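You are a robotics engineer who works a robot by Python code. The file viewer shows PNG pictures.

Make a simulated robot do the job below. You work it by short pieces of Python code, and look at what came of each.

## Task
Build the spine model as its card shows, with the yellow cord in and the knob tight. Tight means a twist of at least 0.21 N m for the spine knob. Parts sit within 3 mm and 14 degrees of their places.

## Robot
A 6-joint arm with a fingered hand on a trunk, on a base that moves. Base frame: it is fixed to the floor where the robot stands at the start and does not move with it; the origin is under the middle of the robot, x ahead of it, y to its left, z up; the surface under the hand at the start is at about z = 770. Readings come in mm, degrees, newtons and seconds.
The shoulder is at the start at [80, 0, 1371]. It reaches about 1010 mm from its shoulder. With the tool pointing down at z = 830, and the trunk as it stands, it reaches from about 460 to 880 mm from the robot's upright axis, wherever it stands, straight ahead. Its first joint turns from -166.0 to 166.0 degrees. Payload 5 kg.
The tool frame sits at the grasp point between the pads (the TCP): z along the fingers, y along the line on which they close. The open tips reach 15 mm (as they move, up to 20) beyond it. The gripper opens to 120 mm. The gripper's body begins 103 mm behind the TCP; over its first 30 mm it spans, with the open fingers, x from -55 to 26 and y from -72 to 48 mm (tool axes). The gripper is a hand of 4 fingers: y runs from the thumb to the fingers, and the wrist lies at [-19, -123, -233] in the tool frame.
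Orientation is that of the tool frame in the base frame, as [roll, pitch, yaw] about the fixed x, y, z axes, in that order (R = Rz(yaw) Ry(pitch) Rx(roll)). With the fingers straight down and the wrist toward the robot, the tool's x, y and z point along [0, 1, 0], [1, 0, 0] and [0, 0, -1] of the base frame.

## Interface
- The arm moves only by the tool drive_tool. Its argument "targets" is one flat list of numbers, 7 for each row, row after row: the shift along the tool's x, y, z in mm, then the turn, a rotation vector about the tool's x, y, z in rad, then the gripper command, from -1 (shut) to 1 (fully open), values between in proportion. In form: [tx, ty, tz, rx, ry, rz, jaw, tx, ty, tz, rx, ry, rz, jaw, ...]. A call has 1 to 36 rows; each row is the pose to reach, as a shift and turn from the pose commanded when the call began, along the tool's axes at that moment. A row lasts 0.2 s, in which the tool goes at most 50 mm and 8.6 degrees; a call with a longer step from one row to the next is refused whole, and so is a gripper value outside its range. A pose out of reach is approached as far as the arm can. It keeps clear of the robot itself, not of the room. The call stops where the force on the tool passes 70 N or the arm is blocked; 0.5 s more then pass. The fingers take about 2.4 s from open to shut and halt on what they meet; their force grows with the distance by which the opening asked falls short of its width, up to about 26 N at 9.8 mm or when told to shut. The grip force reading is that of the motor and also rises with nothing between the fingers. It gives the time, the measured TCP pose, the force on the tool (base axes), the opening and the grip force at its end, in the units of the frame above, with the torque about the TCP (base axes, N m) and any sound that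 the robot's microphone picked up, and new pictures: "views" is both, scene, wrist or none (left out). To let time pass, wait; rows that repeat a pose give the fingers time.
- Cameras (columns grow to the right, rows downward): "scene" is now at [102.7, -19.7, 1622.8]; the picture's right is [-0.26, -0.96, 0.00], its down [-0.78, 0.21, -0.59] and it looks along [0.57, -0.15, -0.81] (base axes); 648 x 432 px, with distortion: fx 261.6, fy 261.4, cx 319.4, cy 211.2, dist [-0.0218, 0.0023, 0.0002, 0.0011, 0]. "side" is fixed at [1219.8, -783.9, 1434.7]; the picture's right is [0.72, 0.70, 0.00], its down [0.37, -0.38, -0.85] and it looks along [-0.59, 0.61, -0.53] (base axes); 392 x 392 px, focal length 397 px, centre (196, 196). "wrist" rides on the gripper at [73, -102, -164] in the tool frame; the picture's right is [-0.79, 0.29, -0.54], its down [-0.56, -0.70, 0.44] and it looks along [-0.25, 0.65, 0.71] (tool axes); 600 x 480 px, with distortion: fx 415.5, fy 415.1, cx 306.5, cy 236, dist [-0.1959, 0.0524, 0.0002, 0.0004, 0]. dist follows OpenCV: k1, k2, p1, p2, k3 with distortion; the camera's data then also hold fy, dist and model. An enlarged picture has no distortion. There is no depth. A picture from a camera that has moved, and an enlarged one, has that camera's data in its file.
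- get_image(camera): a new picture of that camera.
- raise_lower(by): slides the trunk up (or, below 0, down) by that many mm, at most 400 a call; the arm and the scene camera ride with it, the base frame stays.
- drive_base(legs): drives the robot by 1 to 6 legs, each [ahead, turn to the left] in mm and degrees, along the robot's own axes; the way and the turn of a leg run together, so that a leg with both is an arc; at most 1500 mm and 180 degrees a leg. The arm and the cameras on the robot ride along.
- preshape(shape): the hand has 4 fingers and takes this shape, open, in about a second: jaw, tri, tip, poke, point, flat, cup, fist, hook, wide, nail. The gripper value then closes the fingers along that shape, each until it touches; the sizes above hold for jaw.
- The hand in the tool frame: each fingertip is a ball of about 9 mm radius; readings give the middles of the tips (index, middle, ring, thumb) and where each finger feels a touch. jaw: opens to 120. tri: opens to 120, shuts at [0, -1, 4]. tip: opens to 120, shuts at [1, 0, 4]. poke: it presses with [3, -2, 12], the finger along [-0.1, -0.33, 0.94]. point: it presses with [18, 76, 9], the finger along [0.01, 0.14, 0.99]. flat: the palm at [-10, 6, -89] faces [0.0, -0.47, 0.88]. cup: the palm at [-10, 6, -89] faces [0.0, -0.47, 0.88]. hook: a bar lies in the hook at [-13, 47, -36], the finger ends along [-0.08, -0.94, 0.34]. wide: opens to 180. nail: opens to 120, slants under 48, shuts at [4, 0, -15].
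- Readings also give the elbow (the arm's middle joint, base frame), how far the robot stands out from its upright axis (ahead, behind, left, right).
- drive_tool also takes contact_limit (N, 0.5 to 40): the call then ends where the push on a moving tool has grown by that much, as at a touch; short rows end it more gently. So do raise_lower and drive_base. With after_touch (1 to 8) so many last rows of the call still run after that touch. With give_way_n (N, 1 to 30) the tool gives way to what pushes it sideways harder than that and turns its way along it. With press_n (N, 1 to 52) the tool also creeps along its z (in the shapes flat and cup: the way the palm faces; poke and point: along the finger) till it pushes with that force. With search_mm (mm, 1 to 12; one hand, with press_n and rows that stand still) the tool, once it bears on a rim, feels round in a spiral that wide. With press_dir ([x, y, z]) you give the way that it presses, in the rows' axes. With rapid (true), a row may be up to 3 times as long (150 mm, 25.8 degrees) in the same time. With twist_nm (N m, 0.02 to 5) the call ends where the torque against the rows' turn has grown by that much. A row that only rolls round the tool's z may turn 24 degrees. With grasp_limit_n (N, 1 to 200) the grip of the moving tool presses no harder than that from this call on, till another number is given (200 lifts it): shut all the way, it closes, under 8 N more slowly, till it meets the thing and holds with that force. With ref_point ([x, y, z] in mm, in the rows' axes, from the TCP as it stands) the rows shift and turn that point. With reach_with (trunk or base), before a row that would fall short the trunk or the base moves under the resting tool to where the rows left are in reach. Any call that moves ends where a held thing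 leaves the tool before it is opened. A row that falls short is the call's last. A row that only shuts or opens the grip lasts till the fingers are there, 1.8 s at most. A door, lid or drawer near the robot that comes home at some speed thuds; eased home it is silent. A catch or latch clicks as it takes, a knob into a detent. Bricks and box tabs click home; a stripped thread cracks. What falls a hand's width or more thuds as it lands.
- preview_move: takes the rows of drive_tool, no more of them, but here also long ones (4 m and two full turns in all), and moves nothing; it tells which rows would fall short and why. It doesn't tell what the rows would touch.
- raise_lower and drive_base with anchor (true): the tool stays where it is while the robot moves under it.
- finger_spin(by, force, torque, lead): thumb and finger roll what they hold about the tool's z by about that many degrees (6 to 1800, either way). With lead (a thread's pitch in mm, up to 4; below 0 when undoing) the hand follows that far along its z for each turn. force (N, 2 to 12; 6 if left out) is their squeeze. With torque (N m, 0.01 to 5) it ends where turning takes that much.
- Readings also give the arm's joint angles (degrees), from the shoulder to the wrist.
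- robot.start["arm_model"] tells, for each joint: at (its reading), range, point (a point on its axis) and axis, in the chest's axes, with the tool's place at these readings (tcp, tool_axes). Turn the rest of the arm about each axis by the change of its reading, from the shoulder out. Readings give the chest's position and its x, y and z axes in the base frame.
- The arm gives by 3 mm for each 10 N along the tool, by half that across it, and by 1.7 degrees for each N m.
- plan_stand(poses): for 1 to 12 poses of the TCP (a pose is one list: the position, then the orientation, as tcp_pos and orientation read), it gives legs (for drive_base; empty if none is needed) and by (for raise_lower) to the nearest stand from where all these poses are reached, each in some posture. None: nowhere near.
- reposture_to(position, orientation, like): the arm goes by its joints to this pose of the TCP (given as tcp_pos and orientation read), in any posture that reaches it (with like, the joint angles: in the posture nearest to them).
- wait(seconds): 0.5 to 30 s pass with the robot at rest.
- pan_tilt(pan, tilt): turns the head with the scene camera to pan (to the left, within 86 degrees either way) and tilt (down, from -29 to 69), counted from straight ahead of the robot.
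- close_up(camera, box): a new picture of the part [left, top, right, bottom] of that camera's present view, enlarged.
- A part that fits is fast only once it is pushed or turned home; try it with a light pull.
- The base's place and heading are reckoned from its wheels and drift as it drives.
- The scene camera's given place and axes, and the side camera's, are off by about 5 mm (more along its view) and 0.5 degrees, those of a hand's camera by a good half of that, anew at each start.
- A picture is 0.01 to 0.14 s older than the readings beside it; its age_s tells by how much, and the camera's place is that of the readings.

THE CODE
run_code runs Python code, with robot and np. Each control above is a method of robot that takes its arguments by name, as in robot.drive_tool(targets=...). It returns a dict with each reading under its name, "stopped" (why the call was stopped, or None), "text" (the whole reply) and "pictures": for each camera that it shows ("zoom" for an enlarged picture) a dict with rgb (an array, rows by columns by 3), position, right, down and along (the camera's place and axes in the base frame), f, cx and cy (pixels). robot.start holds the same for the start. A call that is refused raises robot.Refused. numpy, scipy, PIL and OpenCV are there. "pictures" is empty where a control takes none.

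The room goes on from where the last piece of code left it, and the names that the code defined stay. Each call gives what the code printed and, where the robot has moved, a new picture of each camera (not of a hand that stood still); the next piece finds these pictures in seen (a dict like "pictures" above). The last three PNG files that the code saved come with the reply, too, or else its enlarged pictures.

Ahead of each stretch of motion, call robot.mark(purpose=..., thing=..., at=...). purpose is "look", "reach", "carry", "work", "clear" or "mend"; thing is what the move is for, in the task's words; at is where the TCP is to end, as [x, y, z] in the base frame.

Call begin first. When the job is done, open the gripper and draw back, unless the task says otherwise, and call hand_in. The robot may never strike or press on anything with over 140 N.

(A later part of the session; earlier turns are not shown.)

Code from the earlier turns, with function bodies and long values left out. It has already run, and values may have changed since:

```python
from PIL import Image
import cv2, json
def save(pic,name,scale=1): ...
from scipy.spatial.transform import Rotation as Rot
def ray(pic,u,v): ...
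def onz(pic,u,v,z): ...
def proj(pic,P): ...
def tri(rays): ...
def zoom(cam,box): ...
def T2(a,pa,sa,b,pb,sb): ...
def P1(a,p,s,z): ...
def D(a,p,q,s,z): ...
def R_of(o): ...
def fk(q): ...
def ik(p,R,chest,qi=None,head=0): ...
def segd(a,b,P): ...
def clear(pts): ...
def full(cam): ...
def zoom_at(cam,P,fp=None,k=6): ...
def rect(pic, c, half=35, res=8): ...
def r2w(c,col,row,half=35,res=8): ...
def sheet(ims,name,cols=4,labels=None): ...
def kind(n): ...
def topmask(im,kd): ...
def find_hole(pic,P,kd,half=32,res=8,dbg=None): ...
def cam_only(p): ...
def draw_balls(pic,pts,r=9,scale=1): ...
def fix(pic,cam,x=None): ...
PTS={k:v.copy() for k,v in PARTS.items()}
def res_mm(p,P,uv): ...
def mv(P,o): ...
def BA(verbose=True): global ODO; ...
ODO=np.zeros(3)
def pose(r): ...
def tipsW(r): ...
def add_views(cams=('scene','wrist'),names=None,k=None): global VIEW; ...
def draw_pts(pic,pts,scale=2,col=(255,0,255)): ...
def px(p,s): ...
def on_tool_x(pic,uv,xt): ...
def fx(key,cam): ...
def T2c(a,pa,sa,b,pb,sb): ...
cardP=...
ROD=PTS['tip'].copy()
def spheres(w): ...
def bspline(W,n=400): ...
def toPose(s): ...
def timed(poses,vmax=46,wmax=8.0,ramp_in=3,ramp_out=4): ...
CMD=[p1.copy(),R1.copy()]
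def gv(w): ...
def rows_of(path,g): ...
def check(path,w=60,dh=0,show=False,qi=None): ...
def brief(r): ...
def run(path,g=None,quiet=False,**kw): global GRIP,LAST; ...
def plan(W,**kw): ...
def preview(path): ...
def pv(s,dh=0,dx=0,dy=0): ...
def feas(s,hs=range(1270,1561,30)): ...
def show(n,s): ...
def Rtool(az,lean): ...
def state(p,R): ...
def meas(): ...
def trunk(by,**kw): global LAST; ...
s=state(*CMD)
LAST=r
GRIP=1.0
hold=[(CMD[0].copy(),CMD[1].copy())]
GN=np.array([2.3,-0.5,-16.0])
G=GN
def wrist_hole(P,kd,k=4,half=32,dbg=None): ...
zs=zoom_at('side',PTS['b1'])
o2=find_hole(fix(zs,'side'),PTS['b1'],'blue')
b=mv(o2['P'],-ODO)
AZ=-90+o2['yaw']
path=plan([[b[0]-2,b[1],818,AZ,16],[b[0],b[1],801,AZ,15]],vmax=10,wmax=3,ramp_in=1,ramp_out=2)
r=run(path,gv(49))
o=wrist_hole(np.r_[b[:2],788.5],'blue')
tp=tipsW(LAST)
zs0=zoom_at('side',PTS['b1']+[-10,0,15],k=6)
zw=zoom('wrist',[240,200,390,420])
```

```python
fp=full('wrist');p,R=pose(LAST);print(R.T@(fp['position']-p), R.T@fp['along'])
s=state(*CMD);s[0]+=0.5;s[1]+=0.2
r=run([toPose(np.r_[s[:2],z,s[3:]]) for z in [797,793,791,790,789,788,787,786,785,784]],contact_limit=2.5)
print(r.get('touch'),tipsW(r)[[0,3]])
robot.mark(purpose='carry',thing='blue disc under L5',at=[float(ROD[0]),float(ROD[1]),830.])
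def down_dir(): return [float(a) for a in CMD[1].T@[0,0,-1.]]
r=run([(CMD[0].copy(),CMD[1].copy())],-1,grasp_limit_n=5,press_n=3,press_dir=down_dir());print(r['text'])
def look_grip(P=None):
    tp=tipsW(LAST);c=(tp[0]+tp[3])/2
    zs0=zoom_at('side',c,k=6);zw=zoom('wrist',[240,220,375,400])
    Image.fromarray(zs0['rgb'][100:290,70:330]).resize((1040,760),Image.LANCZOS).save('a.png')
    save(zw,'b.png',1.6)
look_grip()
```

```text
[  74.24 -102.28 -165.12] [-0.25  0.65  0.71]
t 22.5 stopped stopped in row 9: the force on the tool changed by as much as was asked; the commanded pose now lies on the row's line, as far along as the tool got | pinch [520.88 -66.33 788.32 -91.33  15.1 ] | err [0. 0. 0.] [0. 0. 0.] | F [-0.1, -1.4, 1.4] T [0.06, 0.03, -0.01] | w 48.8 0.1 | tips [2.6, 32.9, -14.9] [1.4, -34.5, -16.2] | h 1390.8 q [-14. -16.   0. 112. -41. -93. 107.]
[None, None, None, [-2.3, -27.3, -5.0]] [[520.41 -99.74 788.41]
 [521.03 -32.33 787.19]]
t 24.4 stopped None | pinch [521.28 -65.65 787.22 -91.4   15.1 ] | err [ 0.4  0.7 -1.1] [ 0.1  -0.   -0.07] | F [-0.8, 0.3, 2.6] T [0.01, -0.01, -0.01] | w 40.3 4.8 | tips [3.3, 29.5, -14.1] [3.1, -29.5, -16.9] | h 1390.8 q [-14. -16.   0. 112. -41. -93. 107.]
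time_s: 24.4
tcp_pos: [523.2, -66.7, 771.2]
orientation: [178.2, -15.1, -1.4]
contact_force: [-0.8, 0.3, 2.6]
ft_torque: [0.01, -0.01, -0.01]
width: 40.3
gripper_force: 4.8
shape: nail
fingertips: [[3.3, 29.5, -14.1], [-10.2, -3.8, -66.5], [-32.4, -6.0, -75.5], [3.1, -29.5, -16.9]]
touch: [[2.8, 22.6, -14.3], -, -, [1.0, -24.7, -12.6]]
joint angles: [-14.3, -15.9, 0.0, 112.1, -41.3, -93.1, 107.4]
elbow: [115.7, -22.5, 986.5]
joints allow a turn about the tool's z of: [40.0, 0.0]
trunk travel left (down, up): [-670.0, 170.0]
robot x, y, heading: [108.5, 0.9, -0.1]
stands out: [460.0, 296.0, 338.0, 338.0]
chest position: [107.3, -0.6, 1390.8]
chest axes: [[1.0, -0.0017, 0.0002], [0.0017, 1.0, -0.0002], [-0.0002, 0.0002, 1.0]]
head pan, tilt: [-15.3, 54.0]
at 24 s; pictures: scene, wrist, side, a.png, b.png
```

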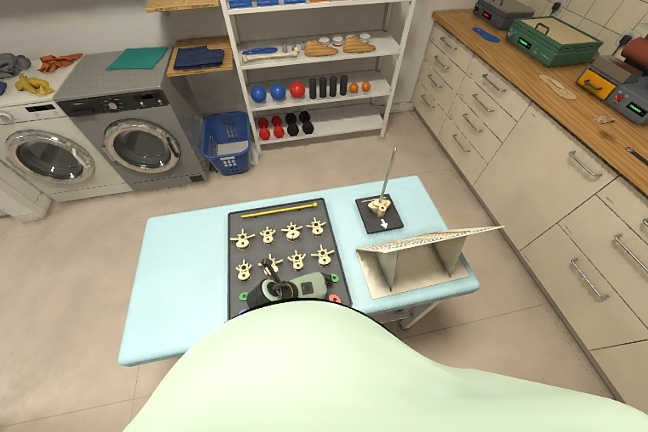

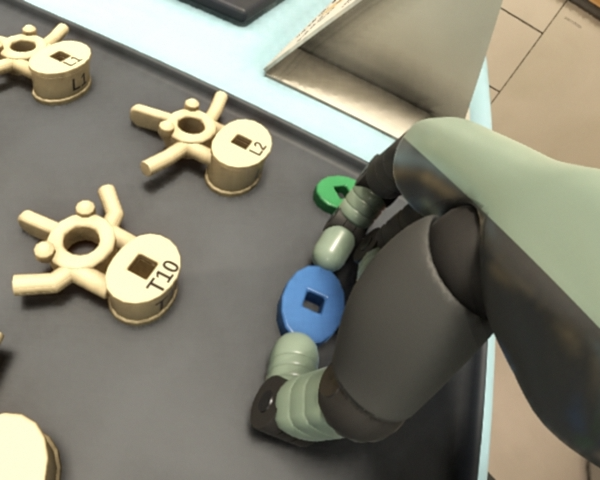

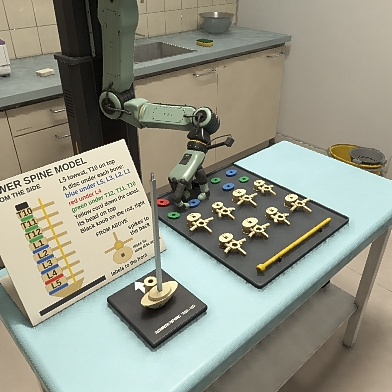

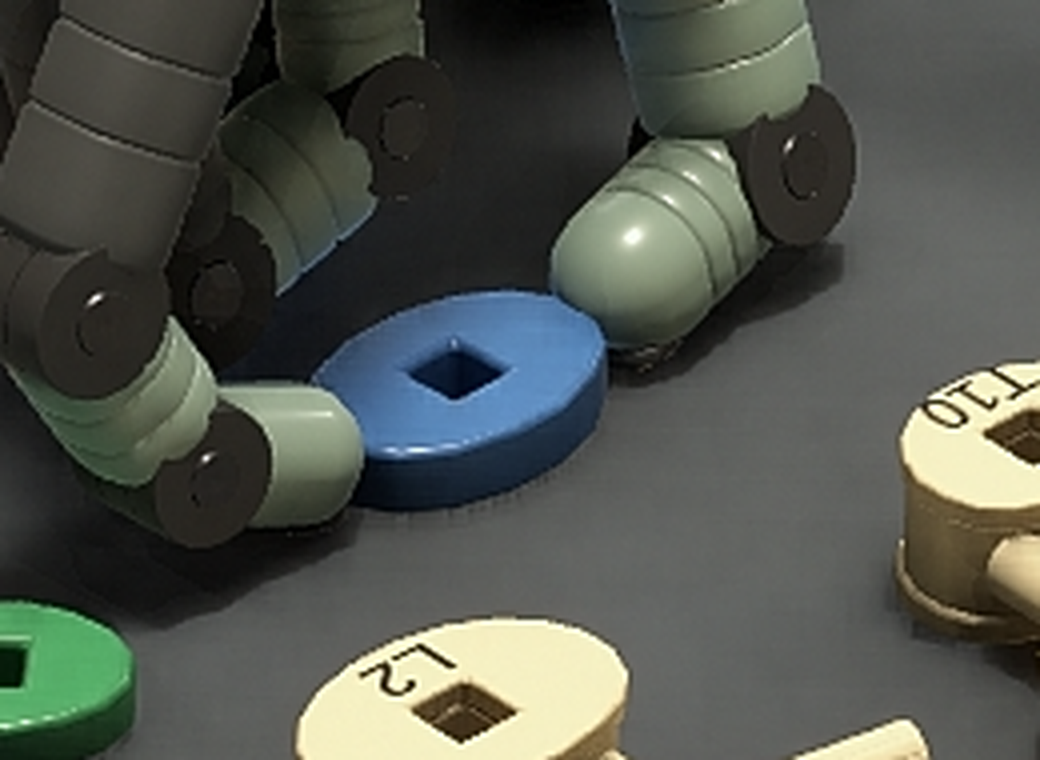

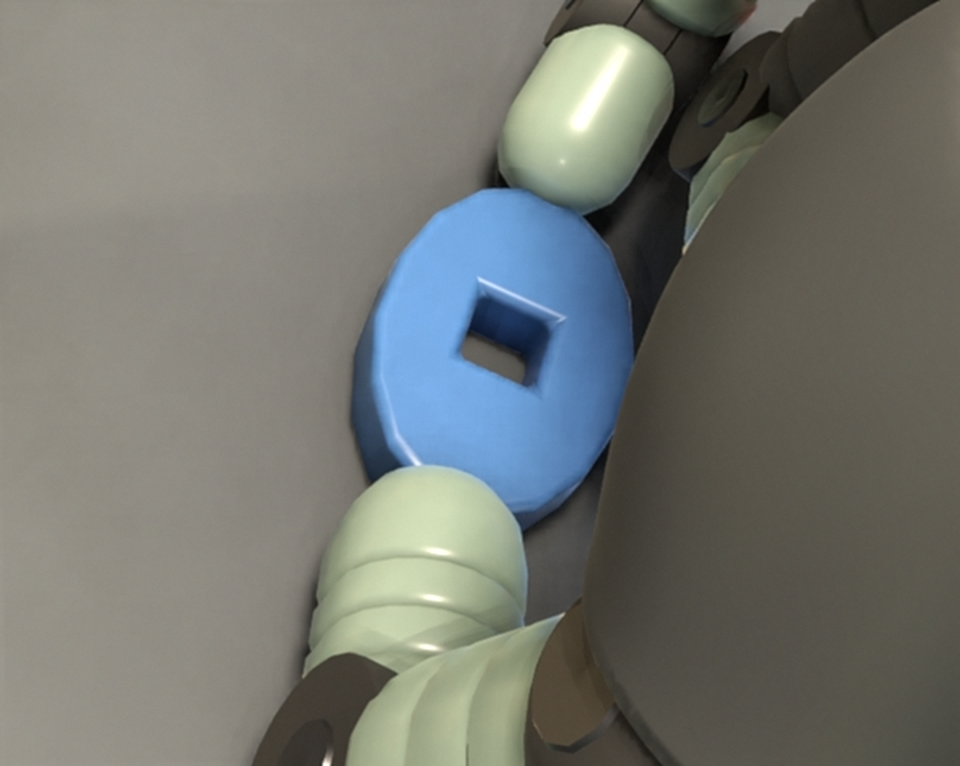

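```python
CMD[0]=CMD[0]+[0,0,-1.0]
s=state(*CMD)
r=run([toPose(s+[0,0,dz,0,0]) for dz in (5,13,21)]);print(r.get('touch'))
if r['width']>38 and r.get('touch'):
    r=trunk(60);print(r.get('touch'))
look_grip()
```

```text
t 25.4 stopped None | pinch [520.88 -64.73 808.22 -91.33  15.1 ] | err [-0.    1.57 -0.1 ] [-0.1  0.   0. ] | F [-0.3, 0.9, -0.2] T [0.0, -0.01, -0.02] | w 40.2 5.0 | tips [3.3, 29.5, -14.1] [3.1, -29.5, -16.9] | h 1390.8 q [-14. -16.   0. 116. -42. -96. 105.]
[[1.6, 23.3, -13.8], None, None, [1.5, -22.1, -15.5]]
t 26.7 stopped None | pinch [520.91 -65.53 867.13 -91.33  15.  ] | err [-0.    0.77 -1.4 ] [-0.09  0.1   0.  ] | F [0.6, 0.5, 0.2] T [-0.06, -0.01, -0.01] | w 39.7 5.0 | tips [3.3, 29.5, -14.1] [1.6, -30.2, -15.2] | h 1451.0 q [-14. -16.   0. 115. -42. -96. 105.]
[[2.2, 22.8, -14.3], None, None, [1.8, -21.7, -15.0]]
at 27 s; pictures: scene, wrist, side, a.png, b.png
```

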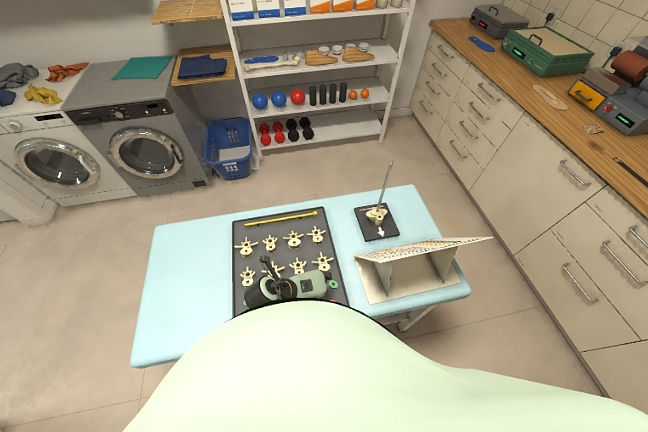

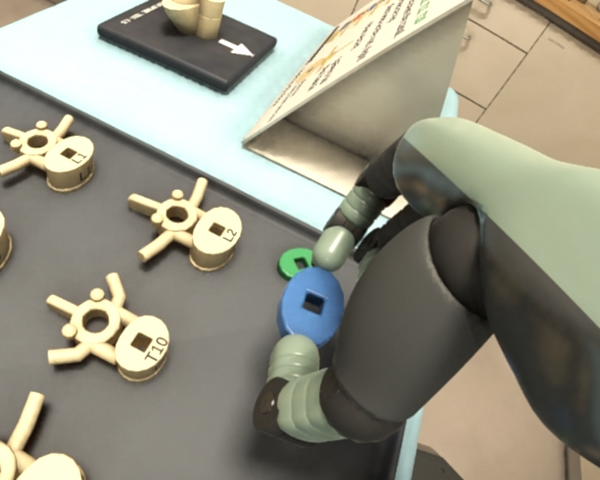

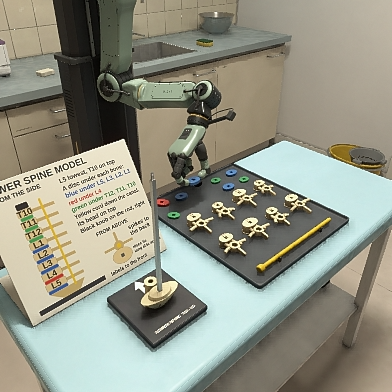

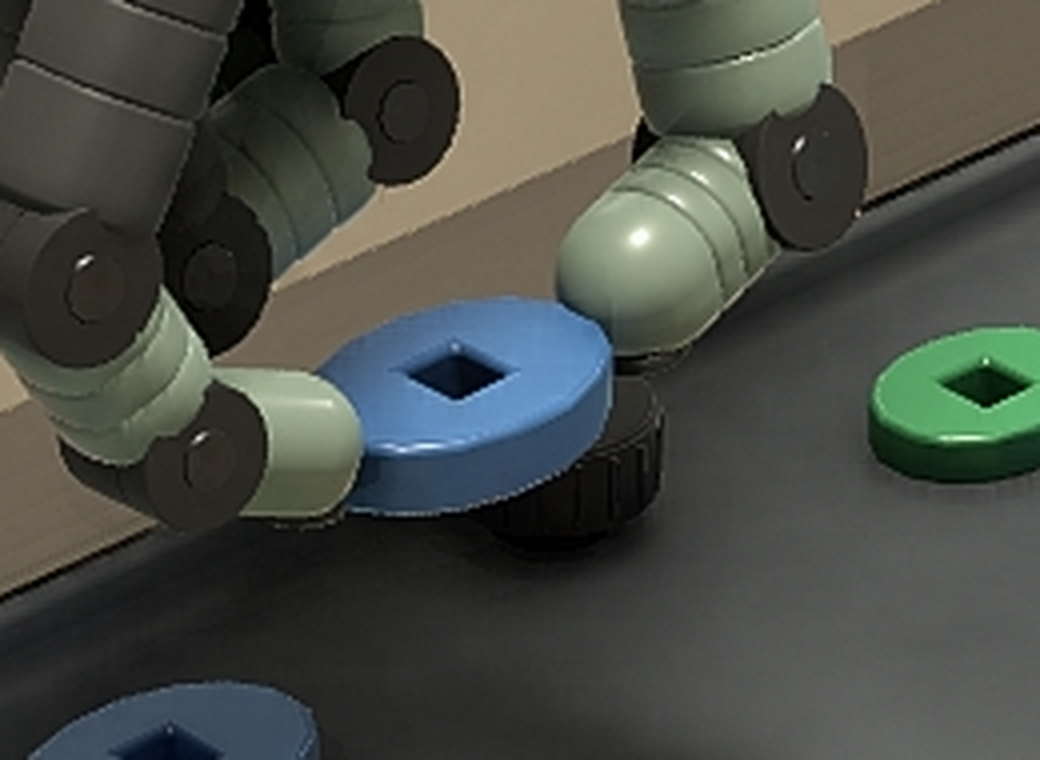

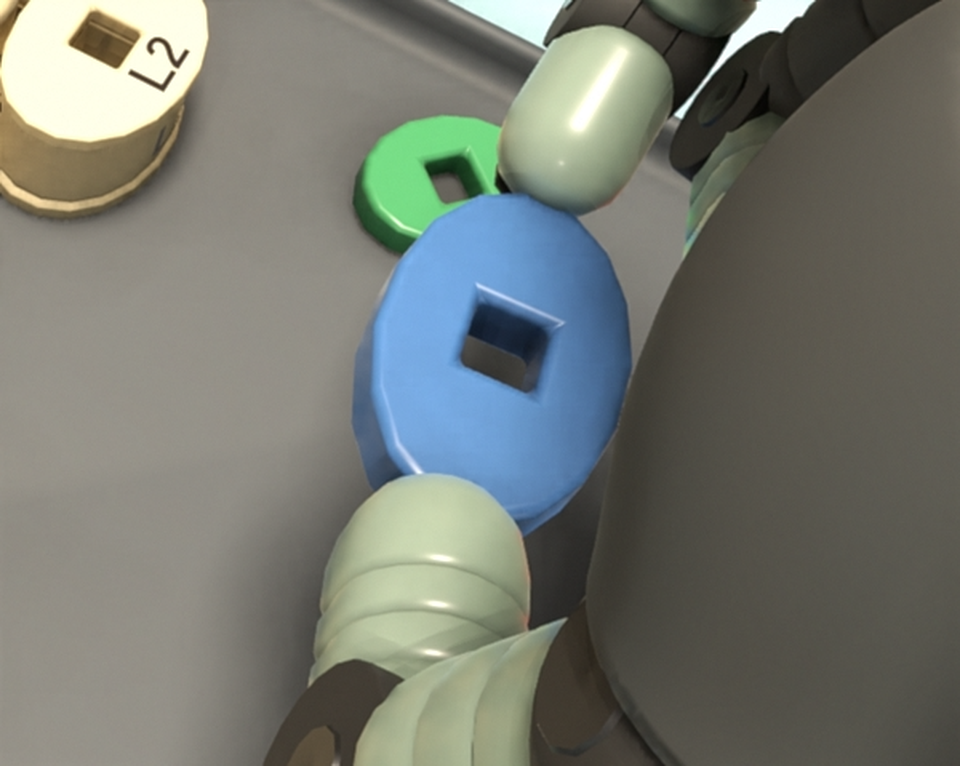

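```python
ROD=PTS['tip'].copy();RAZ=-93.7
cardP=cardP+[-2,-2,0]
path=plan([[545,-90,990,-92,15],[660,-270,1150,RAZ,15],[ROD[0],ROD[1],1160,RAZ,15],[ROD[0],ROD[1],1131,RAZ,15]])
T=check(path,w=44);preview(path)
if T[:,3].min()>85 and T[:,4].min()>30:
    r=run(path);print(r.get('touch'))
    zs0=zoom_at('side',ROD+[0,0,10],k=6);save(zs0,'a.png',3)
    zw=zoom('wrist',[240,250,375,400]);save(zw,'b.png',1.6)
    zc=zoom_at('scene',ROD+[0,0,10],k=6);save(zc,'c.png',2)
```

```text
rows 16 ikerr 0.0 j4min 92 j6min -111 armaxis-card 166 hand-card 88 hand-rod 11 lowest 850
every row is in reach
fingertips at the last pose, as now bent (base frame): [[749.0, -435.0, 1130.0], [725.0, -400.0, 1176.0], [701.0, -395.0, 1179.0], [752.0, -376.0, 1129.0]]
t 30.4 stopped None | pinch [ 749.26 -406.04 1127.83  -93.93   15.  ] | err [-2.1  -0.57 -3.17] [-0.1   0.01 -0.23] | F [0.4, 0.5, 0.3] T [0.02, 0.04, 0.0] | w 39.7 5.1 | tips [3.3, 29.5, -14.1] [3.2, -29.9, -16.3] | h 1451.0 q [ 29.  37.   0.  92. -29. -97.  58.]
[[2.0, 22.0, -12.9], None, None, [2.8, -22.8, -14.7]]
at 30 s; pictures: scene, wrist, side, a.png, b.png, c.png
```

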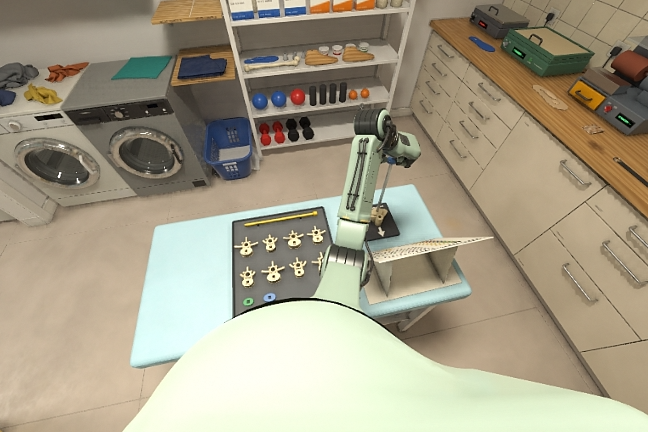

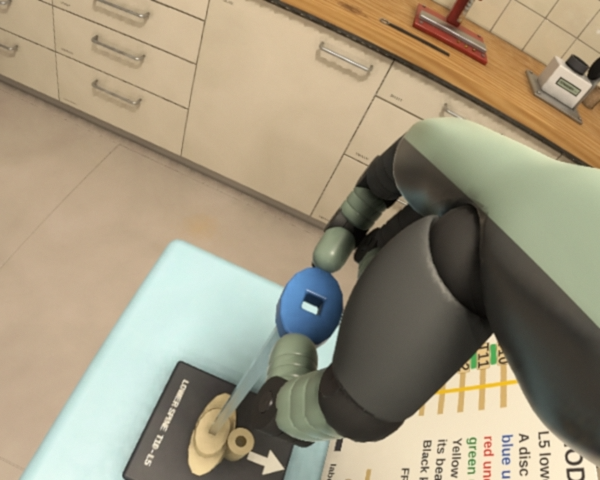

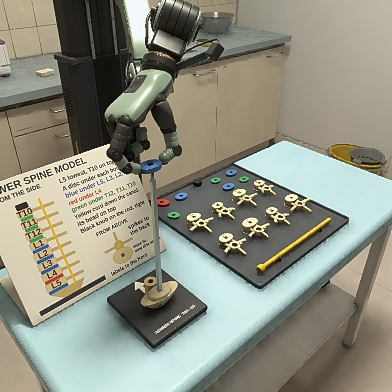

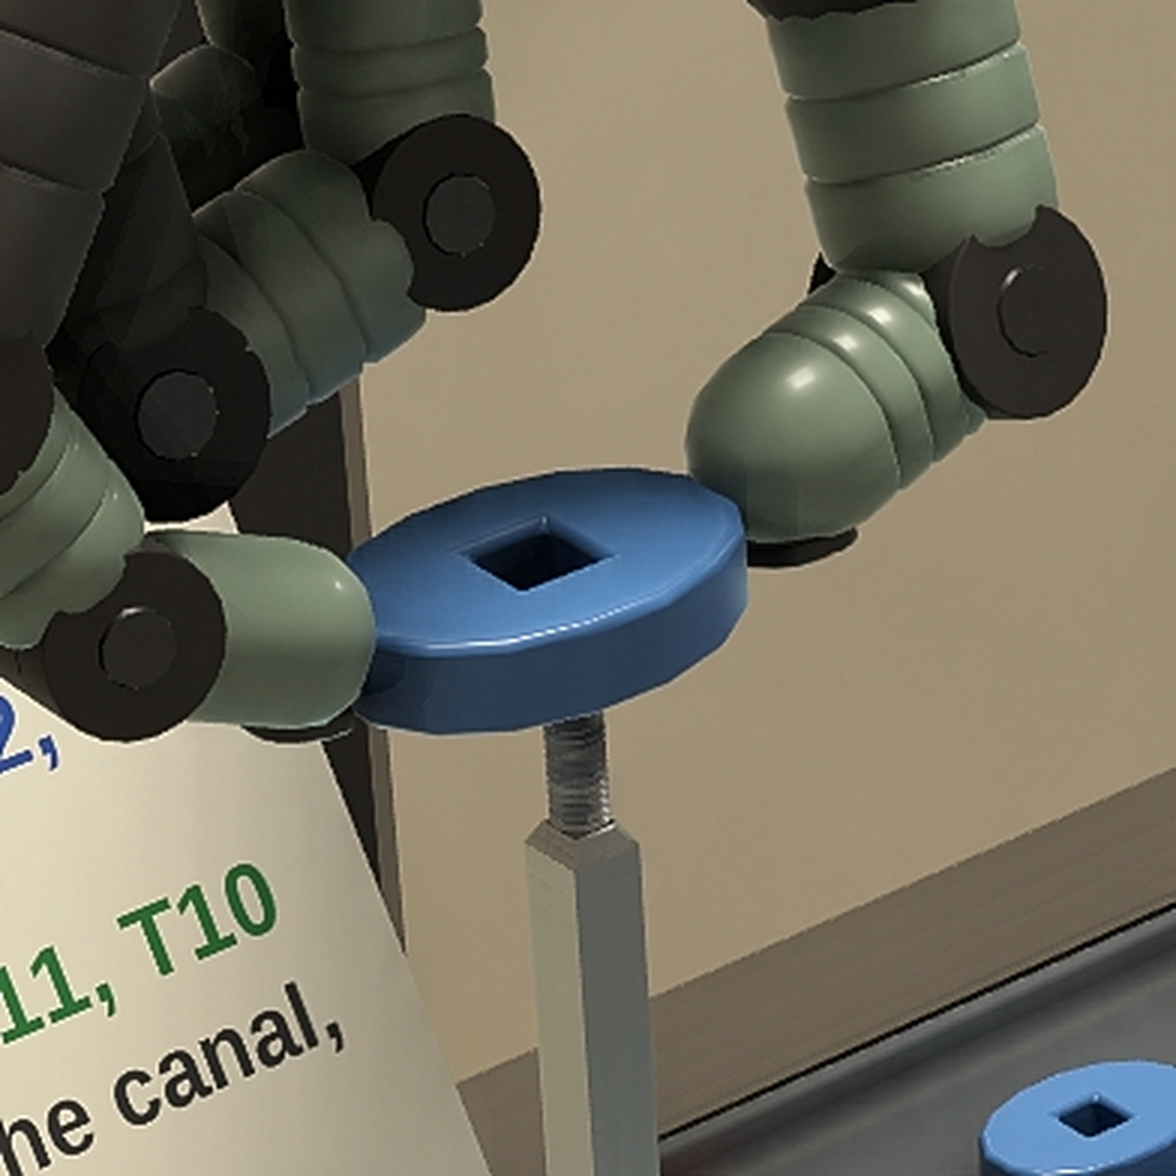

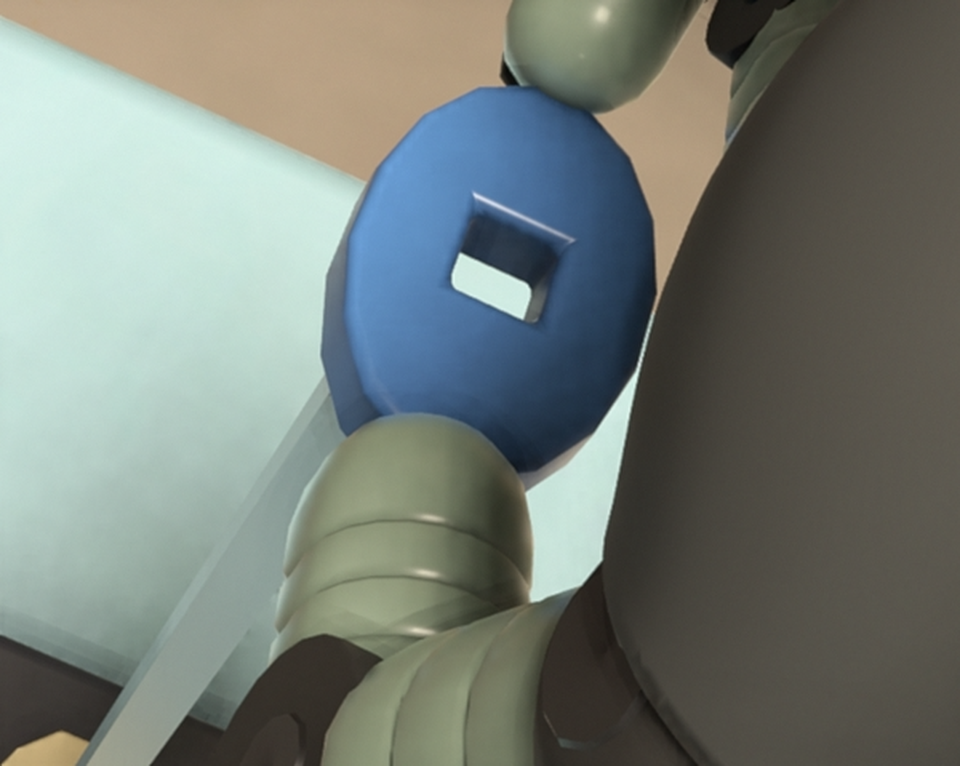

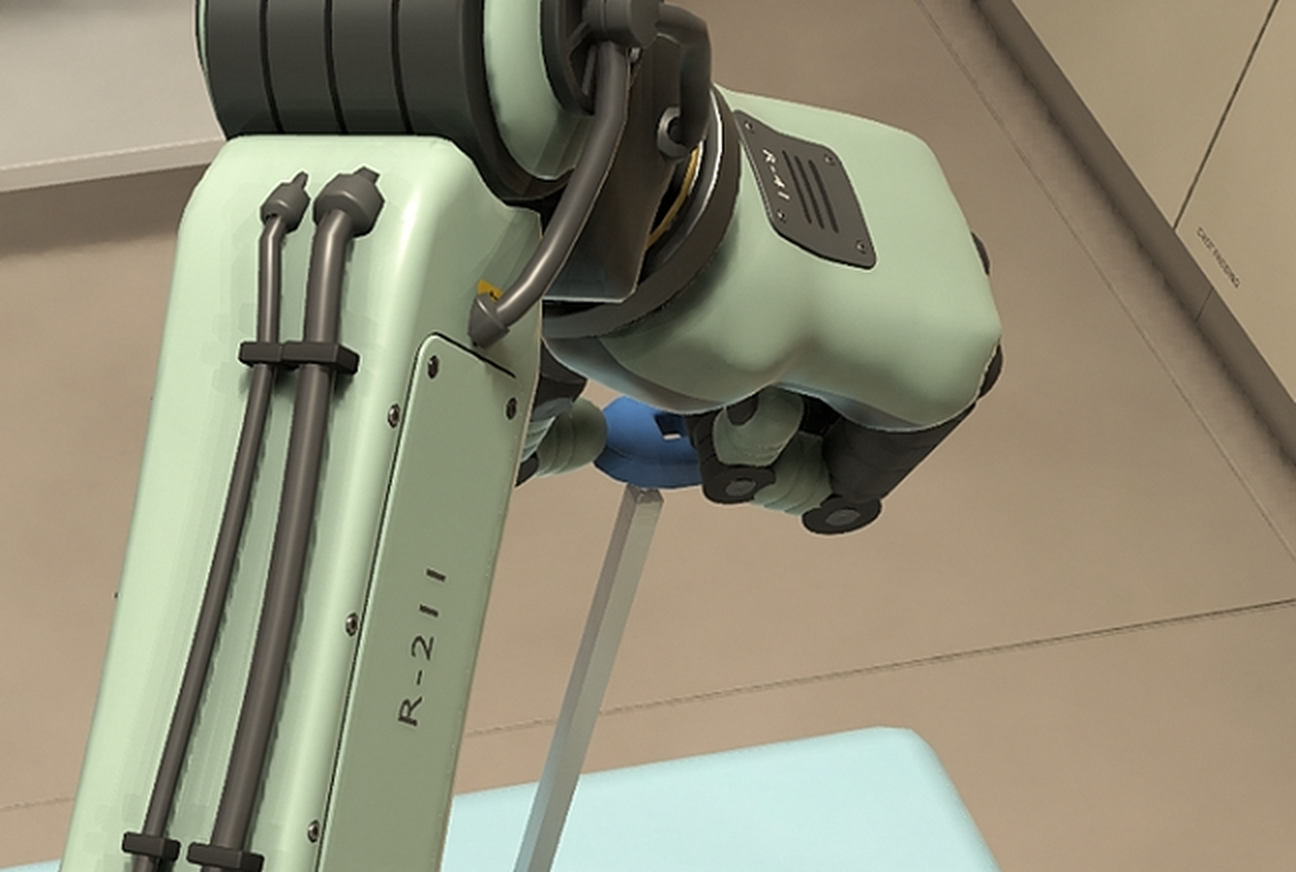

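```python
from scipy.ndimage import gaussian_filter1d
def side_fix(pic):
    p=fix(pic,'side');c,s=np.cos(np.radians(-ODO[2])),np.sin(np.radians(-ODO[2]));Q=np.array([[c,-s,0],[s,c,0],[0,0,1]])
    p['position']=Q@(p['position']-[ODO[0],ODO[1],0])
    for k in ('right','down','along'): p[k]=Q@p[k]
    return p
def latdir(pic,C):
    d=(np.array(C)[:2]-pic['position'][:2]);d/=np.linalg.norm(d);return np.array([d[1],-d[0],0]),np.r_[d,0]
def strip(pic,C,z0,z1,half=14,res=10,dz=1.0):
    n,d=latdir(pic,C);u=np.arange(-half*res,half*res+1)/res;zs=np.arange(z0,z1,-dz)
    P=np.r_[C[:2],0]+u[None,:,None]*n+zs[:,None,None]*np.array([0,0,1.])
    uv=proj(pic,P.reshape(-1,3)).astype(np.float32).reshape(len(zs),len(u),2)
    return cv2.remap(pic['rgb'],uv[...,0],uv[...,1],cv2.INTER_CUBIC),u,zs
def lat_of(pic,uv,C):
    n,d=latdir(pic,C);o,v=ray(pic,*uv);t=((np.r_[C[:2],0]-o)@d)/(v@d);P=o+t*v
    return (P-np.r_[C[:2],0])@n,P[2]
def rod_edges(pic,C,z0,z1,zat,sides=(-1,1),win=4.5,dbg=None):
    im,u,zs=strip(pic,C,z0,z1);n,d=latdir(pic,C);a=np.arctan2(d[1],d[0])-np.radians(RAZ);hw=4*(abs(np.cos(a))+abs(np.sin(a)))
    g=np.linalg.norm(gaussian_filter1d(im.astype(float),1.5,axis=1,order=1),axis=2);g=np.minimum(g,np.percentile(g,99))
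    best=None;zm=zs.mean();i=np.arange(len(zs))
    for sl in np.linspace(-.012,.012,13):
        for c in np.arange(-win,win,.05):
            sc=sum(np.mean(np.sqrt(g[i,np.clip(np.round((c+s*hw+sl*(zs-zm)-u[0])*10).astype(int),0,len(u)-1)])) for s in sides)
            if best is None or sc>best[0]: best=(sc,c,sl)
    sc,c,sl=best
    if dbg is not None:
        v=cv2.resize(im,(len(u),400),interpolation=cv2.INTER_LINEAR)
        for s in (-1,1):
            for k in range(0,400,20):
                z=zs[0]+(zs[-1]-zs[0])*k/399;x=int(round((c+s*hw+sl*(z-zm)-u[0])*10));v[k:k+5,max(x,0):x+1]=(255,0,255)
        dbg.append(v)
    return c+sl*(zat-zm),c,sl
def pinchW():
    p,R=pose(LAST);return p+R@G
def held_hole(kd,dz=0,dbg=None):
    P=pinchW()+[0,0,dz]
    w=fix(zoom_at('wrist',P,fix(full('wrist'),'wrist'),4),'wrist');s=side_fix(zoom_at('side',P,k=6))
    ow=find_hole(w,P,kd,half=22,dbg=dbg);os_=find_hole(s,P,kd,half=22,dbg=dbg)
    return w,ow,s,os_
dbg=[];w,ow,s,os_=held_hole('blue',dbg=dbg);print(ow,os_)
d2=[]
w2=fix(zoom('wrist',[190,290,340,450]),'wrist')
print(rod_edges(w2,ROD,1085,900,1125,sides=(-1,),dbg=d2),rod_edges(w2,ROD,980,900,1125,dbg=d2))
s2=side_fix(zoom_at('side',ROD-[0,0,35],k=6));print(rod_edges(s2,ROD,1090,1030,1125,dbg=d2))
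sheet(dbg+d2,'a.png',3)
```

```text
None None
(np.float64(-1.2860000000000105), np.float64(-1.5500000000000105), np.float64(0.002)) (np.float64(-1.70000000000001), np.float64(-1.70000000000001), np.float64(0.0))
(np.float64(0.12899999999998402), np.float64(-1.5987211554602254e-14), np.float64(0.002))
at 30 s; pictures: a.png
```

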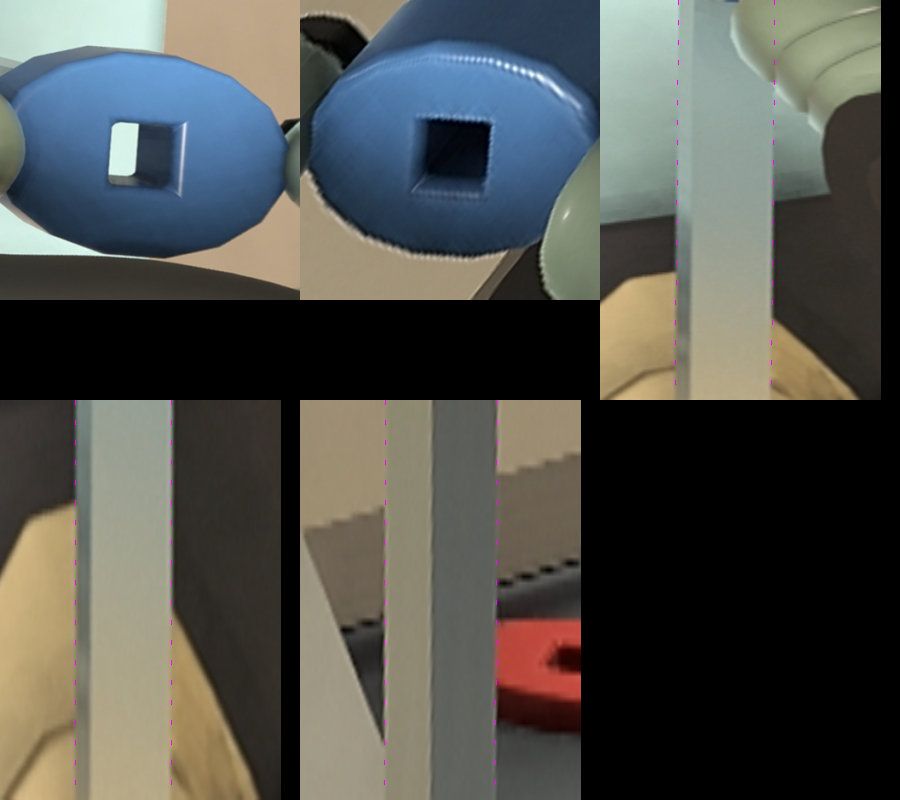

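```python
from scipy.ndimage import map_coordinates, gaussian_filter
def fit_hole(pic,P,kd,yaw=0.,win=5,dyaw=9,dbg=None):
    half,res=14,10;im=rect(pic,P,half,res);f=np.sqrt(im.astype(float)+10);n=im.shape[0];c0=(n-1)/2
    gx=gaussian_filter(f,(1.8,1.8,0),order=(0,1,0));gy=gaussian_filter(f,(1.8,1.8,0),order=(1,0,0))
    hs=(4.65 if kd=='bone' else 5.1)*res;best=None;t=np.linspace(-.75,.75,11)*hs
    gr=np.arange(-win*res,win*res+1,2.);CX,CY=np.meshgrid(c0+gr,c0+gr)
    for a in np.radians(-(yaw+np.arange(-dyaw,dyaw+.1,1.5))):
        sc=0
        for k in range(4):
            nx,ny=np.cos(a+k*np.pi/2),np.sin(a+k*np.pi/2);g=np.linalg.norm(gx*nx+gy*ny,axis=2)
            if kd!='bone': g=cv2.dilate(g,np.ones((5,5)))
            v=np.mean([map_coordinates(g,[CY+hs*ny+tt*nx,CX+hs*nx-tt*ny],order=1) for tt in t],axis=0);sc=sc+np.log(v+.01)
        i=np.unravel_index(sc.argmax(),sc.shape)
        if best is None or sc[i]>best[0]: best=(sc[i],CX[i],CY[i],a)
    sc,cx,cy,a=best
    for it in range(2):
        e=[];rot=[]
        for k in range(4):
            nx,ny=np.cos(a+k*np.pi/2),np.sin(a+k*np.pi/2);g=np.linalg.norm(gx*nx+gy*ny,axis=2);rr=np.arange(hs+(8 if kd=='bone' else 14),hs-10,-.5);ee=[]
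            for tt in (np.linspace(-.75,-.05,8)*hs,np.linspace(.05,.75,8)*hs):
                pr=np.mean([map_coordinates(g,[cy+rr*ny+q*nx,cx+rr*nx-q*ny],order=1) for q in tt],axis=0)
                thr=pr.max()*(.7 if kd=='bone' else .3)
                pk=[j for j in range(1,len(pr)-1) if pr[j]>=pr[j-1] and pr[j]>=pr[j+1] and pr[j]>thr]
                ee.append(rr[pk[0]] if pk else hs)
            e.append(np.mean(ee));rot.append(-(ee[1]-ee[0])/(.8*hs))
        cx+=((e[0]-e[2])*np.cos(a)-(e[1]-e[3])*np.sin(a))/2;cy+=((e[0]-e[2])*np.sin(a)+(e[1]-e[3])*np.cos(a))/2;a+=np.median(rot)
    W=r2w(P,cx,cy,half,res);sz=((e[0]+e[2])/res,(e[1]+e[3])/res)
    if dbg is not None:
        v=im.copy();cv2.polylines(v,[np.int32(cv2.boxPoints(((cx,cy),(sz[0]*res,sz[1]*res),np.degrees(a)))*16)],True,(255,0,255),1,cv2.LINE_AA,4);dbg.append(v)
    return dict(P=W,yaw=-np.degrees(a),size=np.round(sz,1),uv=proj(pic,W)[0],score=sc)
def align(kd,dz=0,zlow=900,yaw=None,zside=1030):
    yaw=RAZ+90 if yaw is None else yaw
    dbg=[];P=pinchW()+[0,0,dz];fp=fix(full('wrist'),'wrist')
    w=fix(zoom_at('wrist',P,fp,4),'wrist');s=side_fix(zoom_at('side',P-[0,0,20],k=6))
    for it in range(2):
        d=dbg if it else None
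        ow=fit_hole(w,P,kd,yaw,dbg=d,win=5 if not it else 2);os_=fit_hole(s,P,kd,yaw,dbg=d,win=7 if not it else 3)
        P,e=tri([ray(w,*ow['uv']),ray(s,*os_['uv'])])
    w2=fix(zoom('wrist',[190,290,340,450]),'wrist')
    rw=rod_edges(w2,ROD,1075 if kd!='bone' else 1030,zlow,P[2],sides=(-1,),dbg=dbg)
    rs=rod_edges(s,ROD,1088,1050,P[2],dbg=dbg)
    lw=lat_of(w,ow['uv'],ROD)[0]-(rw[0]+rw[1])/2;ls=lat_of(s,os_['uv'],ROD)[0]-rs[1]
    A=np.array([latdir(w,ROD)[0][:2],latdir(s,ROD)[0][:2]]);off=np.linalg.solve(A,[lw,ls])
    print('hole',P,'resid',round(e[0],2),'rel pinch',P-pinchW(),'yaw w/s',round(ow['yaw'],1),round(os_['yaw'],1),'size',ow['size'],os_['size'])
    print('rod wrist',np.round(rw,3),'side',np.round(rs,3),'| hole-rod',off,' by triangulation',P[:2]-ROD[:2],' by reading',pinchW()[:2]-ROD[:2])
    sheet(dbg,'c.png',4)
    return dict(off=off,P=P,yaw=(ow['yaw']+os_['yaw'])/2,w=w,s=s)
A=align('blue')
```

```text
hole [ 748.24 -405.94 1127.7 ] resid 0.28 rel pinch [-1.03  0.1  -0.13] yaw w/s -4.3 -4.8 size [11. 10.] [10.8 11.2]
rod wrist [-1.27 -1.55  0.  ] side [0.4  0.05 0.01] | hole-rod [-4.24  0.12]  by triangulation [-3.12 -0.44]  by reading [-2.09 -0.54]
at 30 s; pictures: c.png
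```

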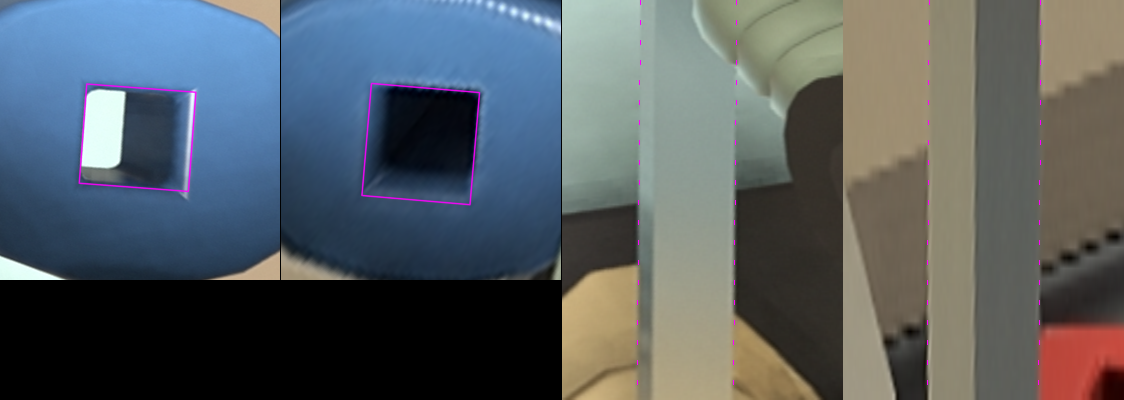

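```python
s=state(*CMD);s[:2]-=A['off'];s[2]-=2;s[3]+=0.5
r=run([toPose((s+state(*CMD))/2),toPose(s)])
A=align('blue');print('cmd',state(*CMD))
save(zoom_at('side',ROD+[0,0,10],k=6),'a.png',2)
```

```text
t 31.0 stopped None | pinch [ 753.05 -406.96 1127.73  -93.43   15.  ] | err [-2.54 -1.37 -1.27] [-0.1   0.01 -0.23] | F [-0.3, -0.2, 0.0] T [-0.02, -0.02, 0.02] | w 39.7 5.0 | tips [3.3, 29.5, -14.1] [3.2, -29.9, -16.3] | h 1451.0 q [ 28.  37.   0.  91. -29. -96.  58.]
hole [ 753.48 -405.64 1126.69] resid 0.87 rel pinch [ 0.43  1.31 -1.04] yaw w/s -3.9 -5.4 size [10.9 10. ] [11.  10.7]
rod wrist [-2.8 -2.8  0. ] side [0.39 0.05 0.01] | hole-rod [-0.05  0.64]  by triangulation [ 2.13 -0.14]  by reading [ 1.7  -1.46]
cmd [ 755.59 -405.62 1129.    -93.2    15.  ]
at 31 s; pictures: scene, wrist, side, c.png, a.png
```

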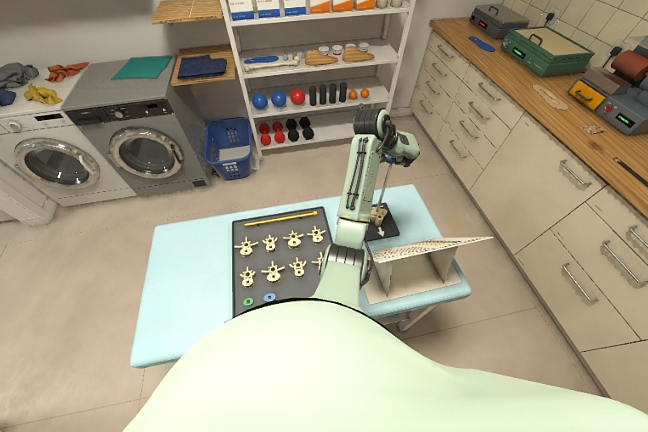

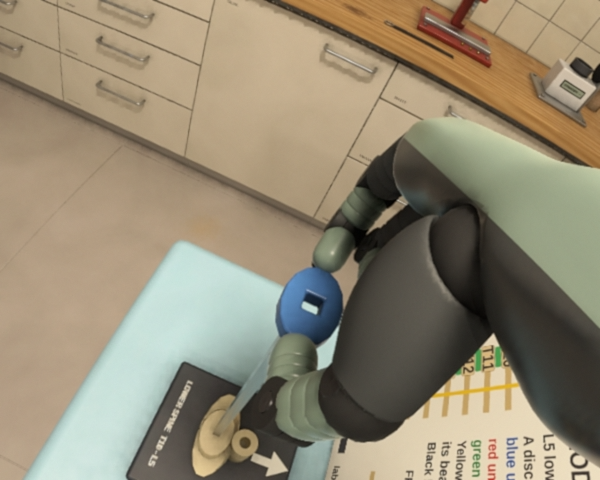

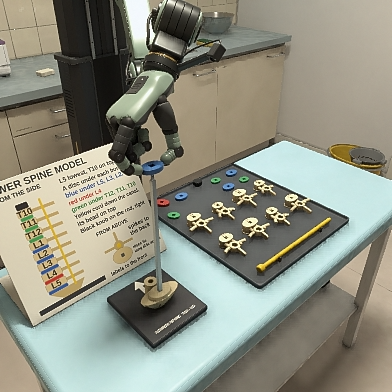

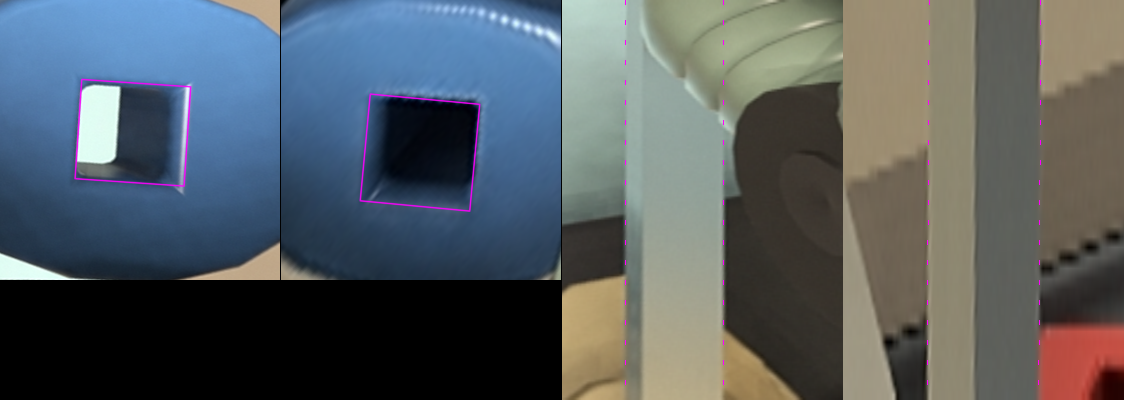

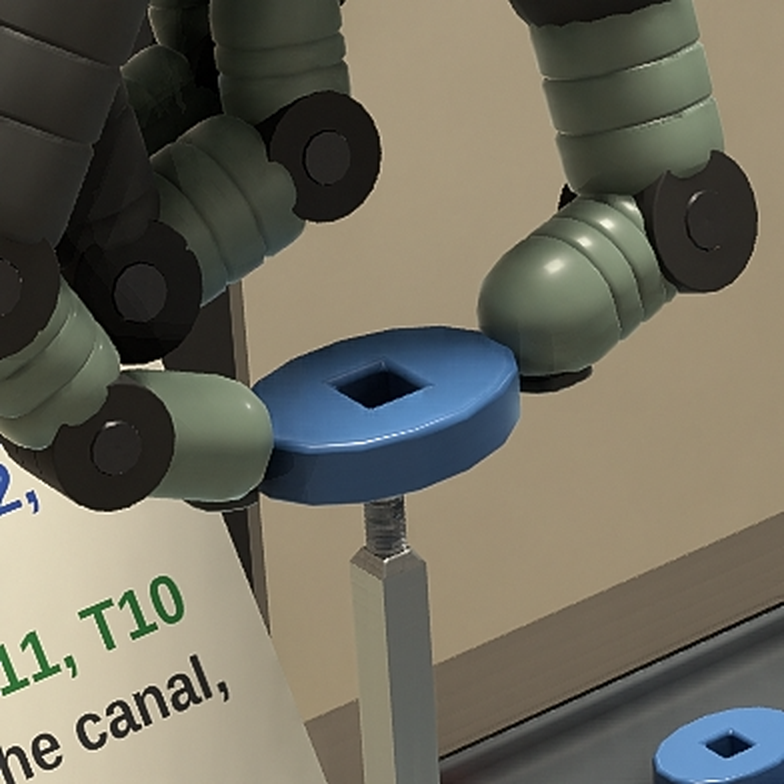

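```python
BIAS=np.zeros(3)
def run(path,g=None,quiet=False,**kw):
    global LAST,GRIP,BIAS
    g=np.broadcast_to(GRIP if g is None else g,len(path));i=0
    while i<len(path):
        n=min(36,len(path)-i);prev=[(CMD[0].copy(),CMD[1].copy())]+list(path[i:i+n])
        r=robot.drive_tool(targets=rows_of(path[i:i+n],g[i:i+n]),**kw);LAST=r;GRIP=float(g[i+n-1])
        if r['stopped']:
            if "lies on the row's line" in r['stopped']:
                p=pose(r)[0]-BIAS;best=None
                for (a,Ra),(b,Rb) in zip(prev[:-1],prev[1:]):
                    d=b-a;f=np.clip((p-a)@d/(d@d+1e-9),0,1);e=np.linalg.norm(p-a-f*d)
                    if best is None or e<best[0]: best=(e,a+f*d,Ra@Rot.from_rotvec(f*Rot.from_matrix(Ra.T@Rb).as_rotvec()).as_matrix())
                CMD[:]=[best[1],best[2]]
            else: CMD[:]=[pose(r)[0]-BIAS,pose(r)[1]]
            break
        CMD[:]=[path[i+n-1][0].copy(),path[i+n-1][1].copy()];i+=n
        BIAS=0.4*BIAS+0.6*(pose(r)[0]-CMD[0])
    if not quiet: brief(r)
    return r
BIAS=np.array([-2.3,-1,-2.2])
s=state(*CMD);s[1]-=0.5;XY=s[:2].copy();AZ=s[3]
r=run([toPose(np.r_[XY,z,AZ,15]) for z in [1126,1123,1120,1117,1114,1111,1108,1105,1102,1099,1096,1092,1087]],contact_limit=2.5);print(r.get('touch'))
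if not r['stopped']:
    r=run([toPose(np.r_[XY,z,AZ,l]) for z,l in zip(np.linspace(1082,1052,7),[16.5,18,19.5,21,22.5,24,24])],contact_limit=3);print(r.get('touch'))
save(zoom_at('side',pinchW()+[0,0,35],k=4),'a.png',3)
save(zoom('wrist',[240,100,490,400]),'b.png',1.6)
```

```text
t 34.0 stopped None | pinch [ 754.95 -405.55 1086.43  -93.53   15.  ] | err [-0.64  0.53 -0.57] [-0.1   0.01 -0.33] | F [-1.6, -0.9, 0.2] T [-0.02, -0.01, 0.0] | w 39.6 4.7 | tips [3.3, 29.5, -14.1] [2.3, -30.0, -16.6] | h 1451.0 q [ 28.  34.   0.  88. -29. -92.  61.]
[[2.2, 22.5, -12.7], None, None, [0.8, -22.1, -15.0]]
t 35.8 stopped None | pinch [ 754.65 -406.46 1051.26  -93.46   23.7 ] | err [-1.02 -0.33 -0.77] [ 0.11  0.29 -0.26] | F [-1.1, 0.9, -0.2] T [-0.02, -0.02, -0.07] | w 39.7 5.1 | tips [3.3, 29.5, -14.1] [2.3, -30.0, -16.6] | h 1451.0 q [ 30.  28.   0.  91. -25. -81.  67.]
[[0.5, 23.5, -13.3], None, None, [0.7, -21.7, -14.1]]
at 36 s; pictures: scene, wrist, side, a.png, b.png
```

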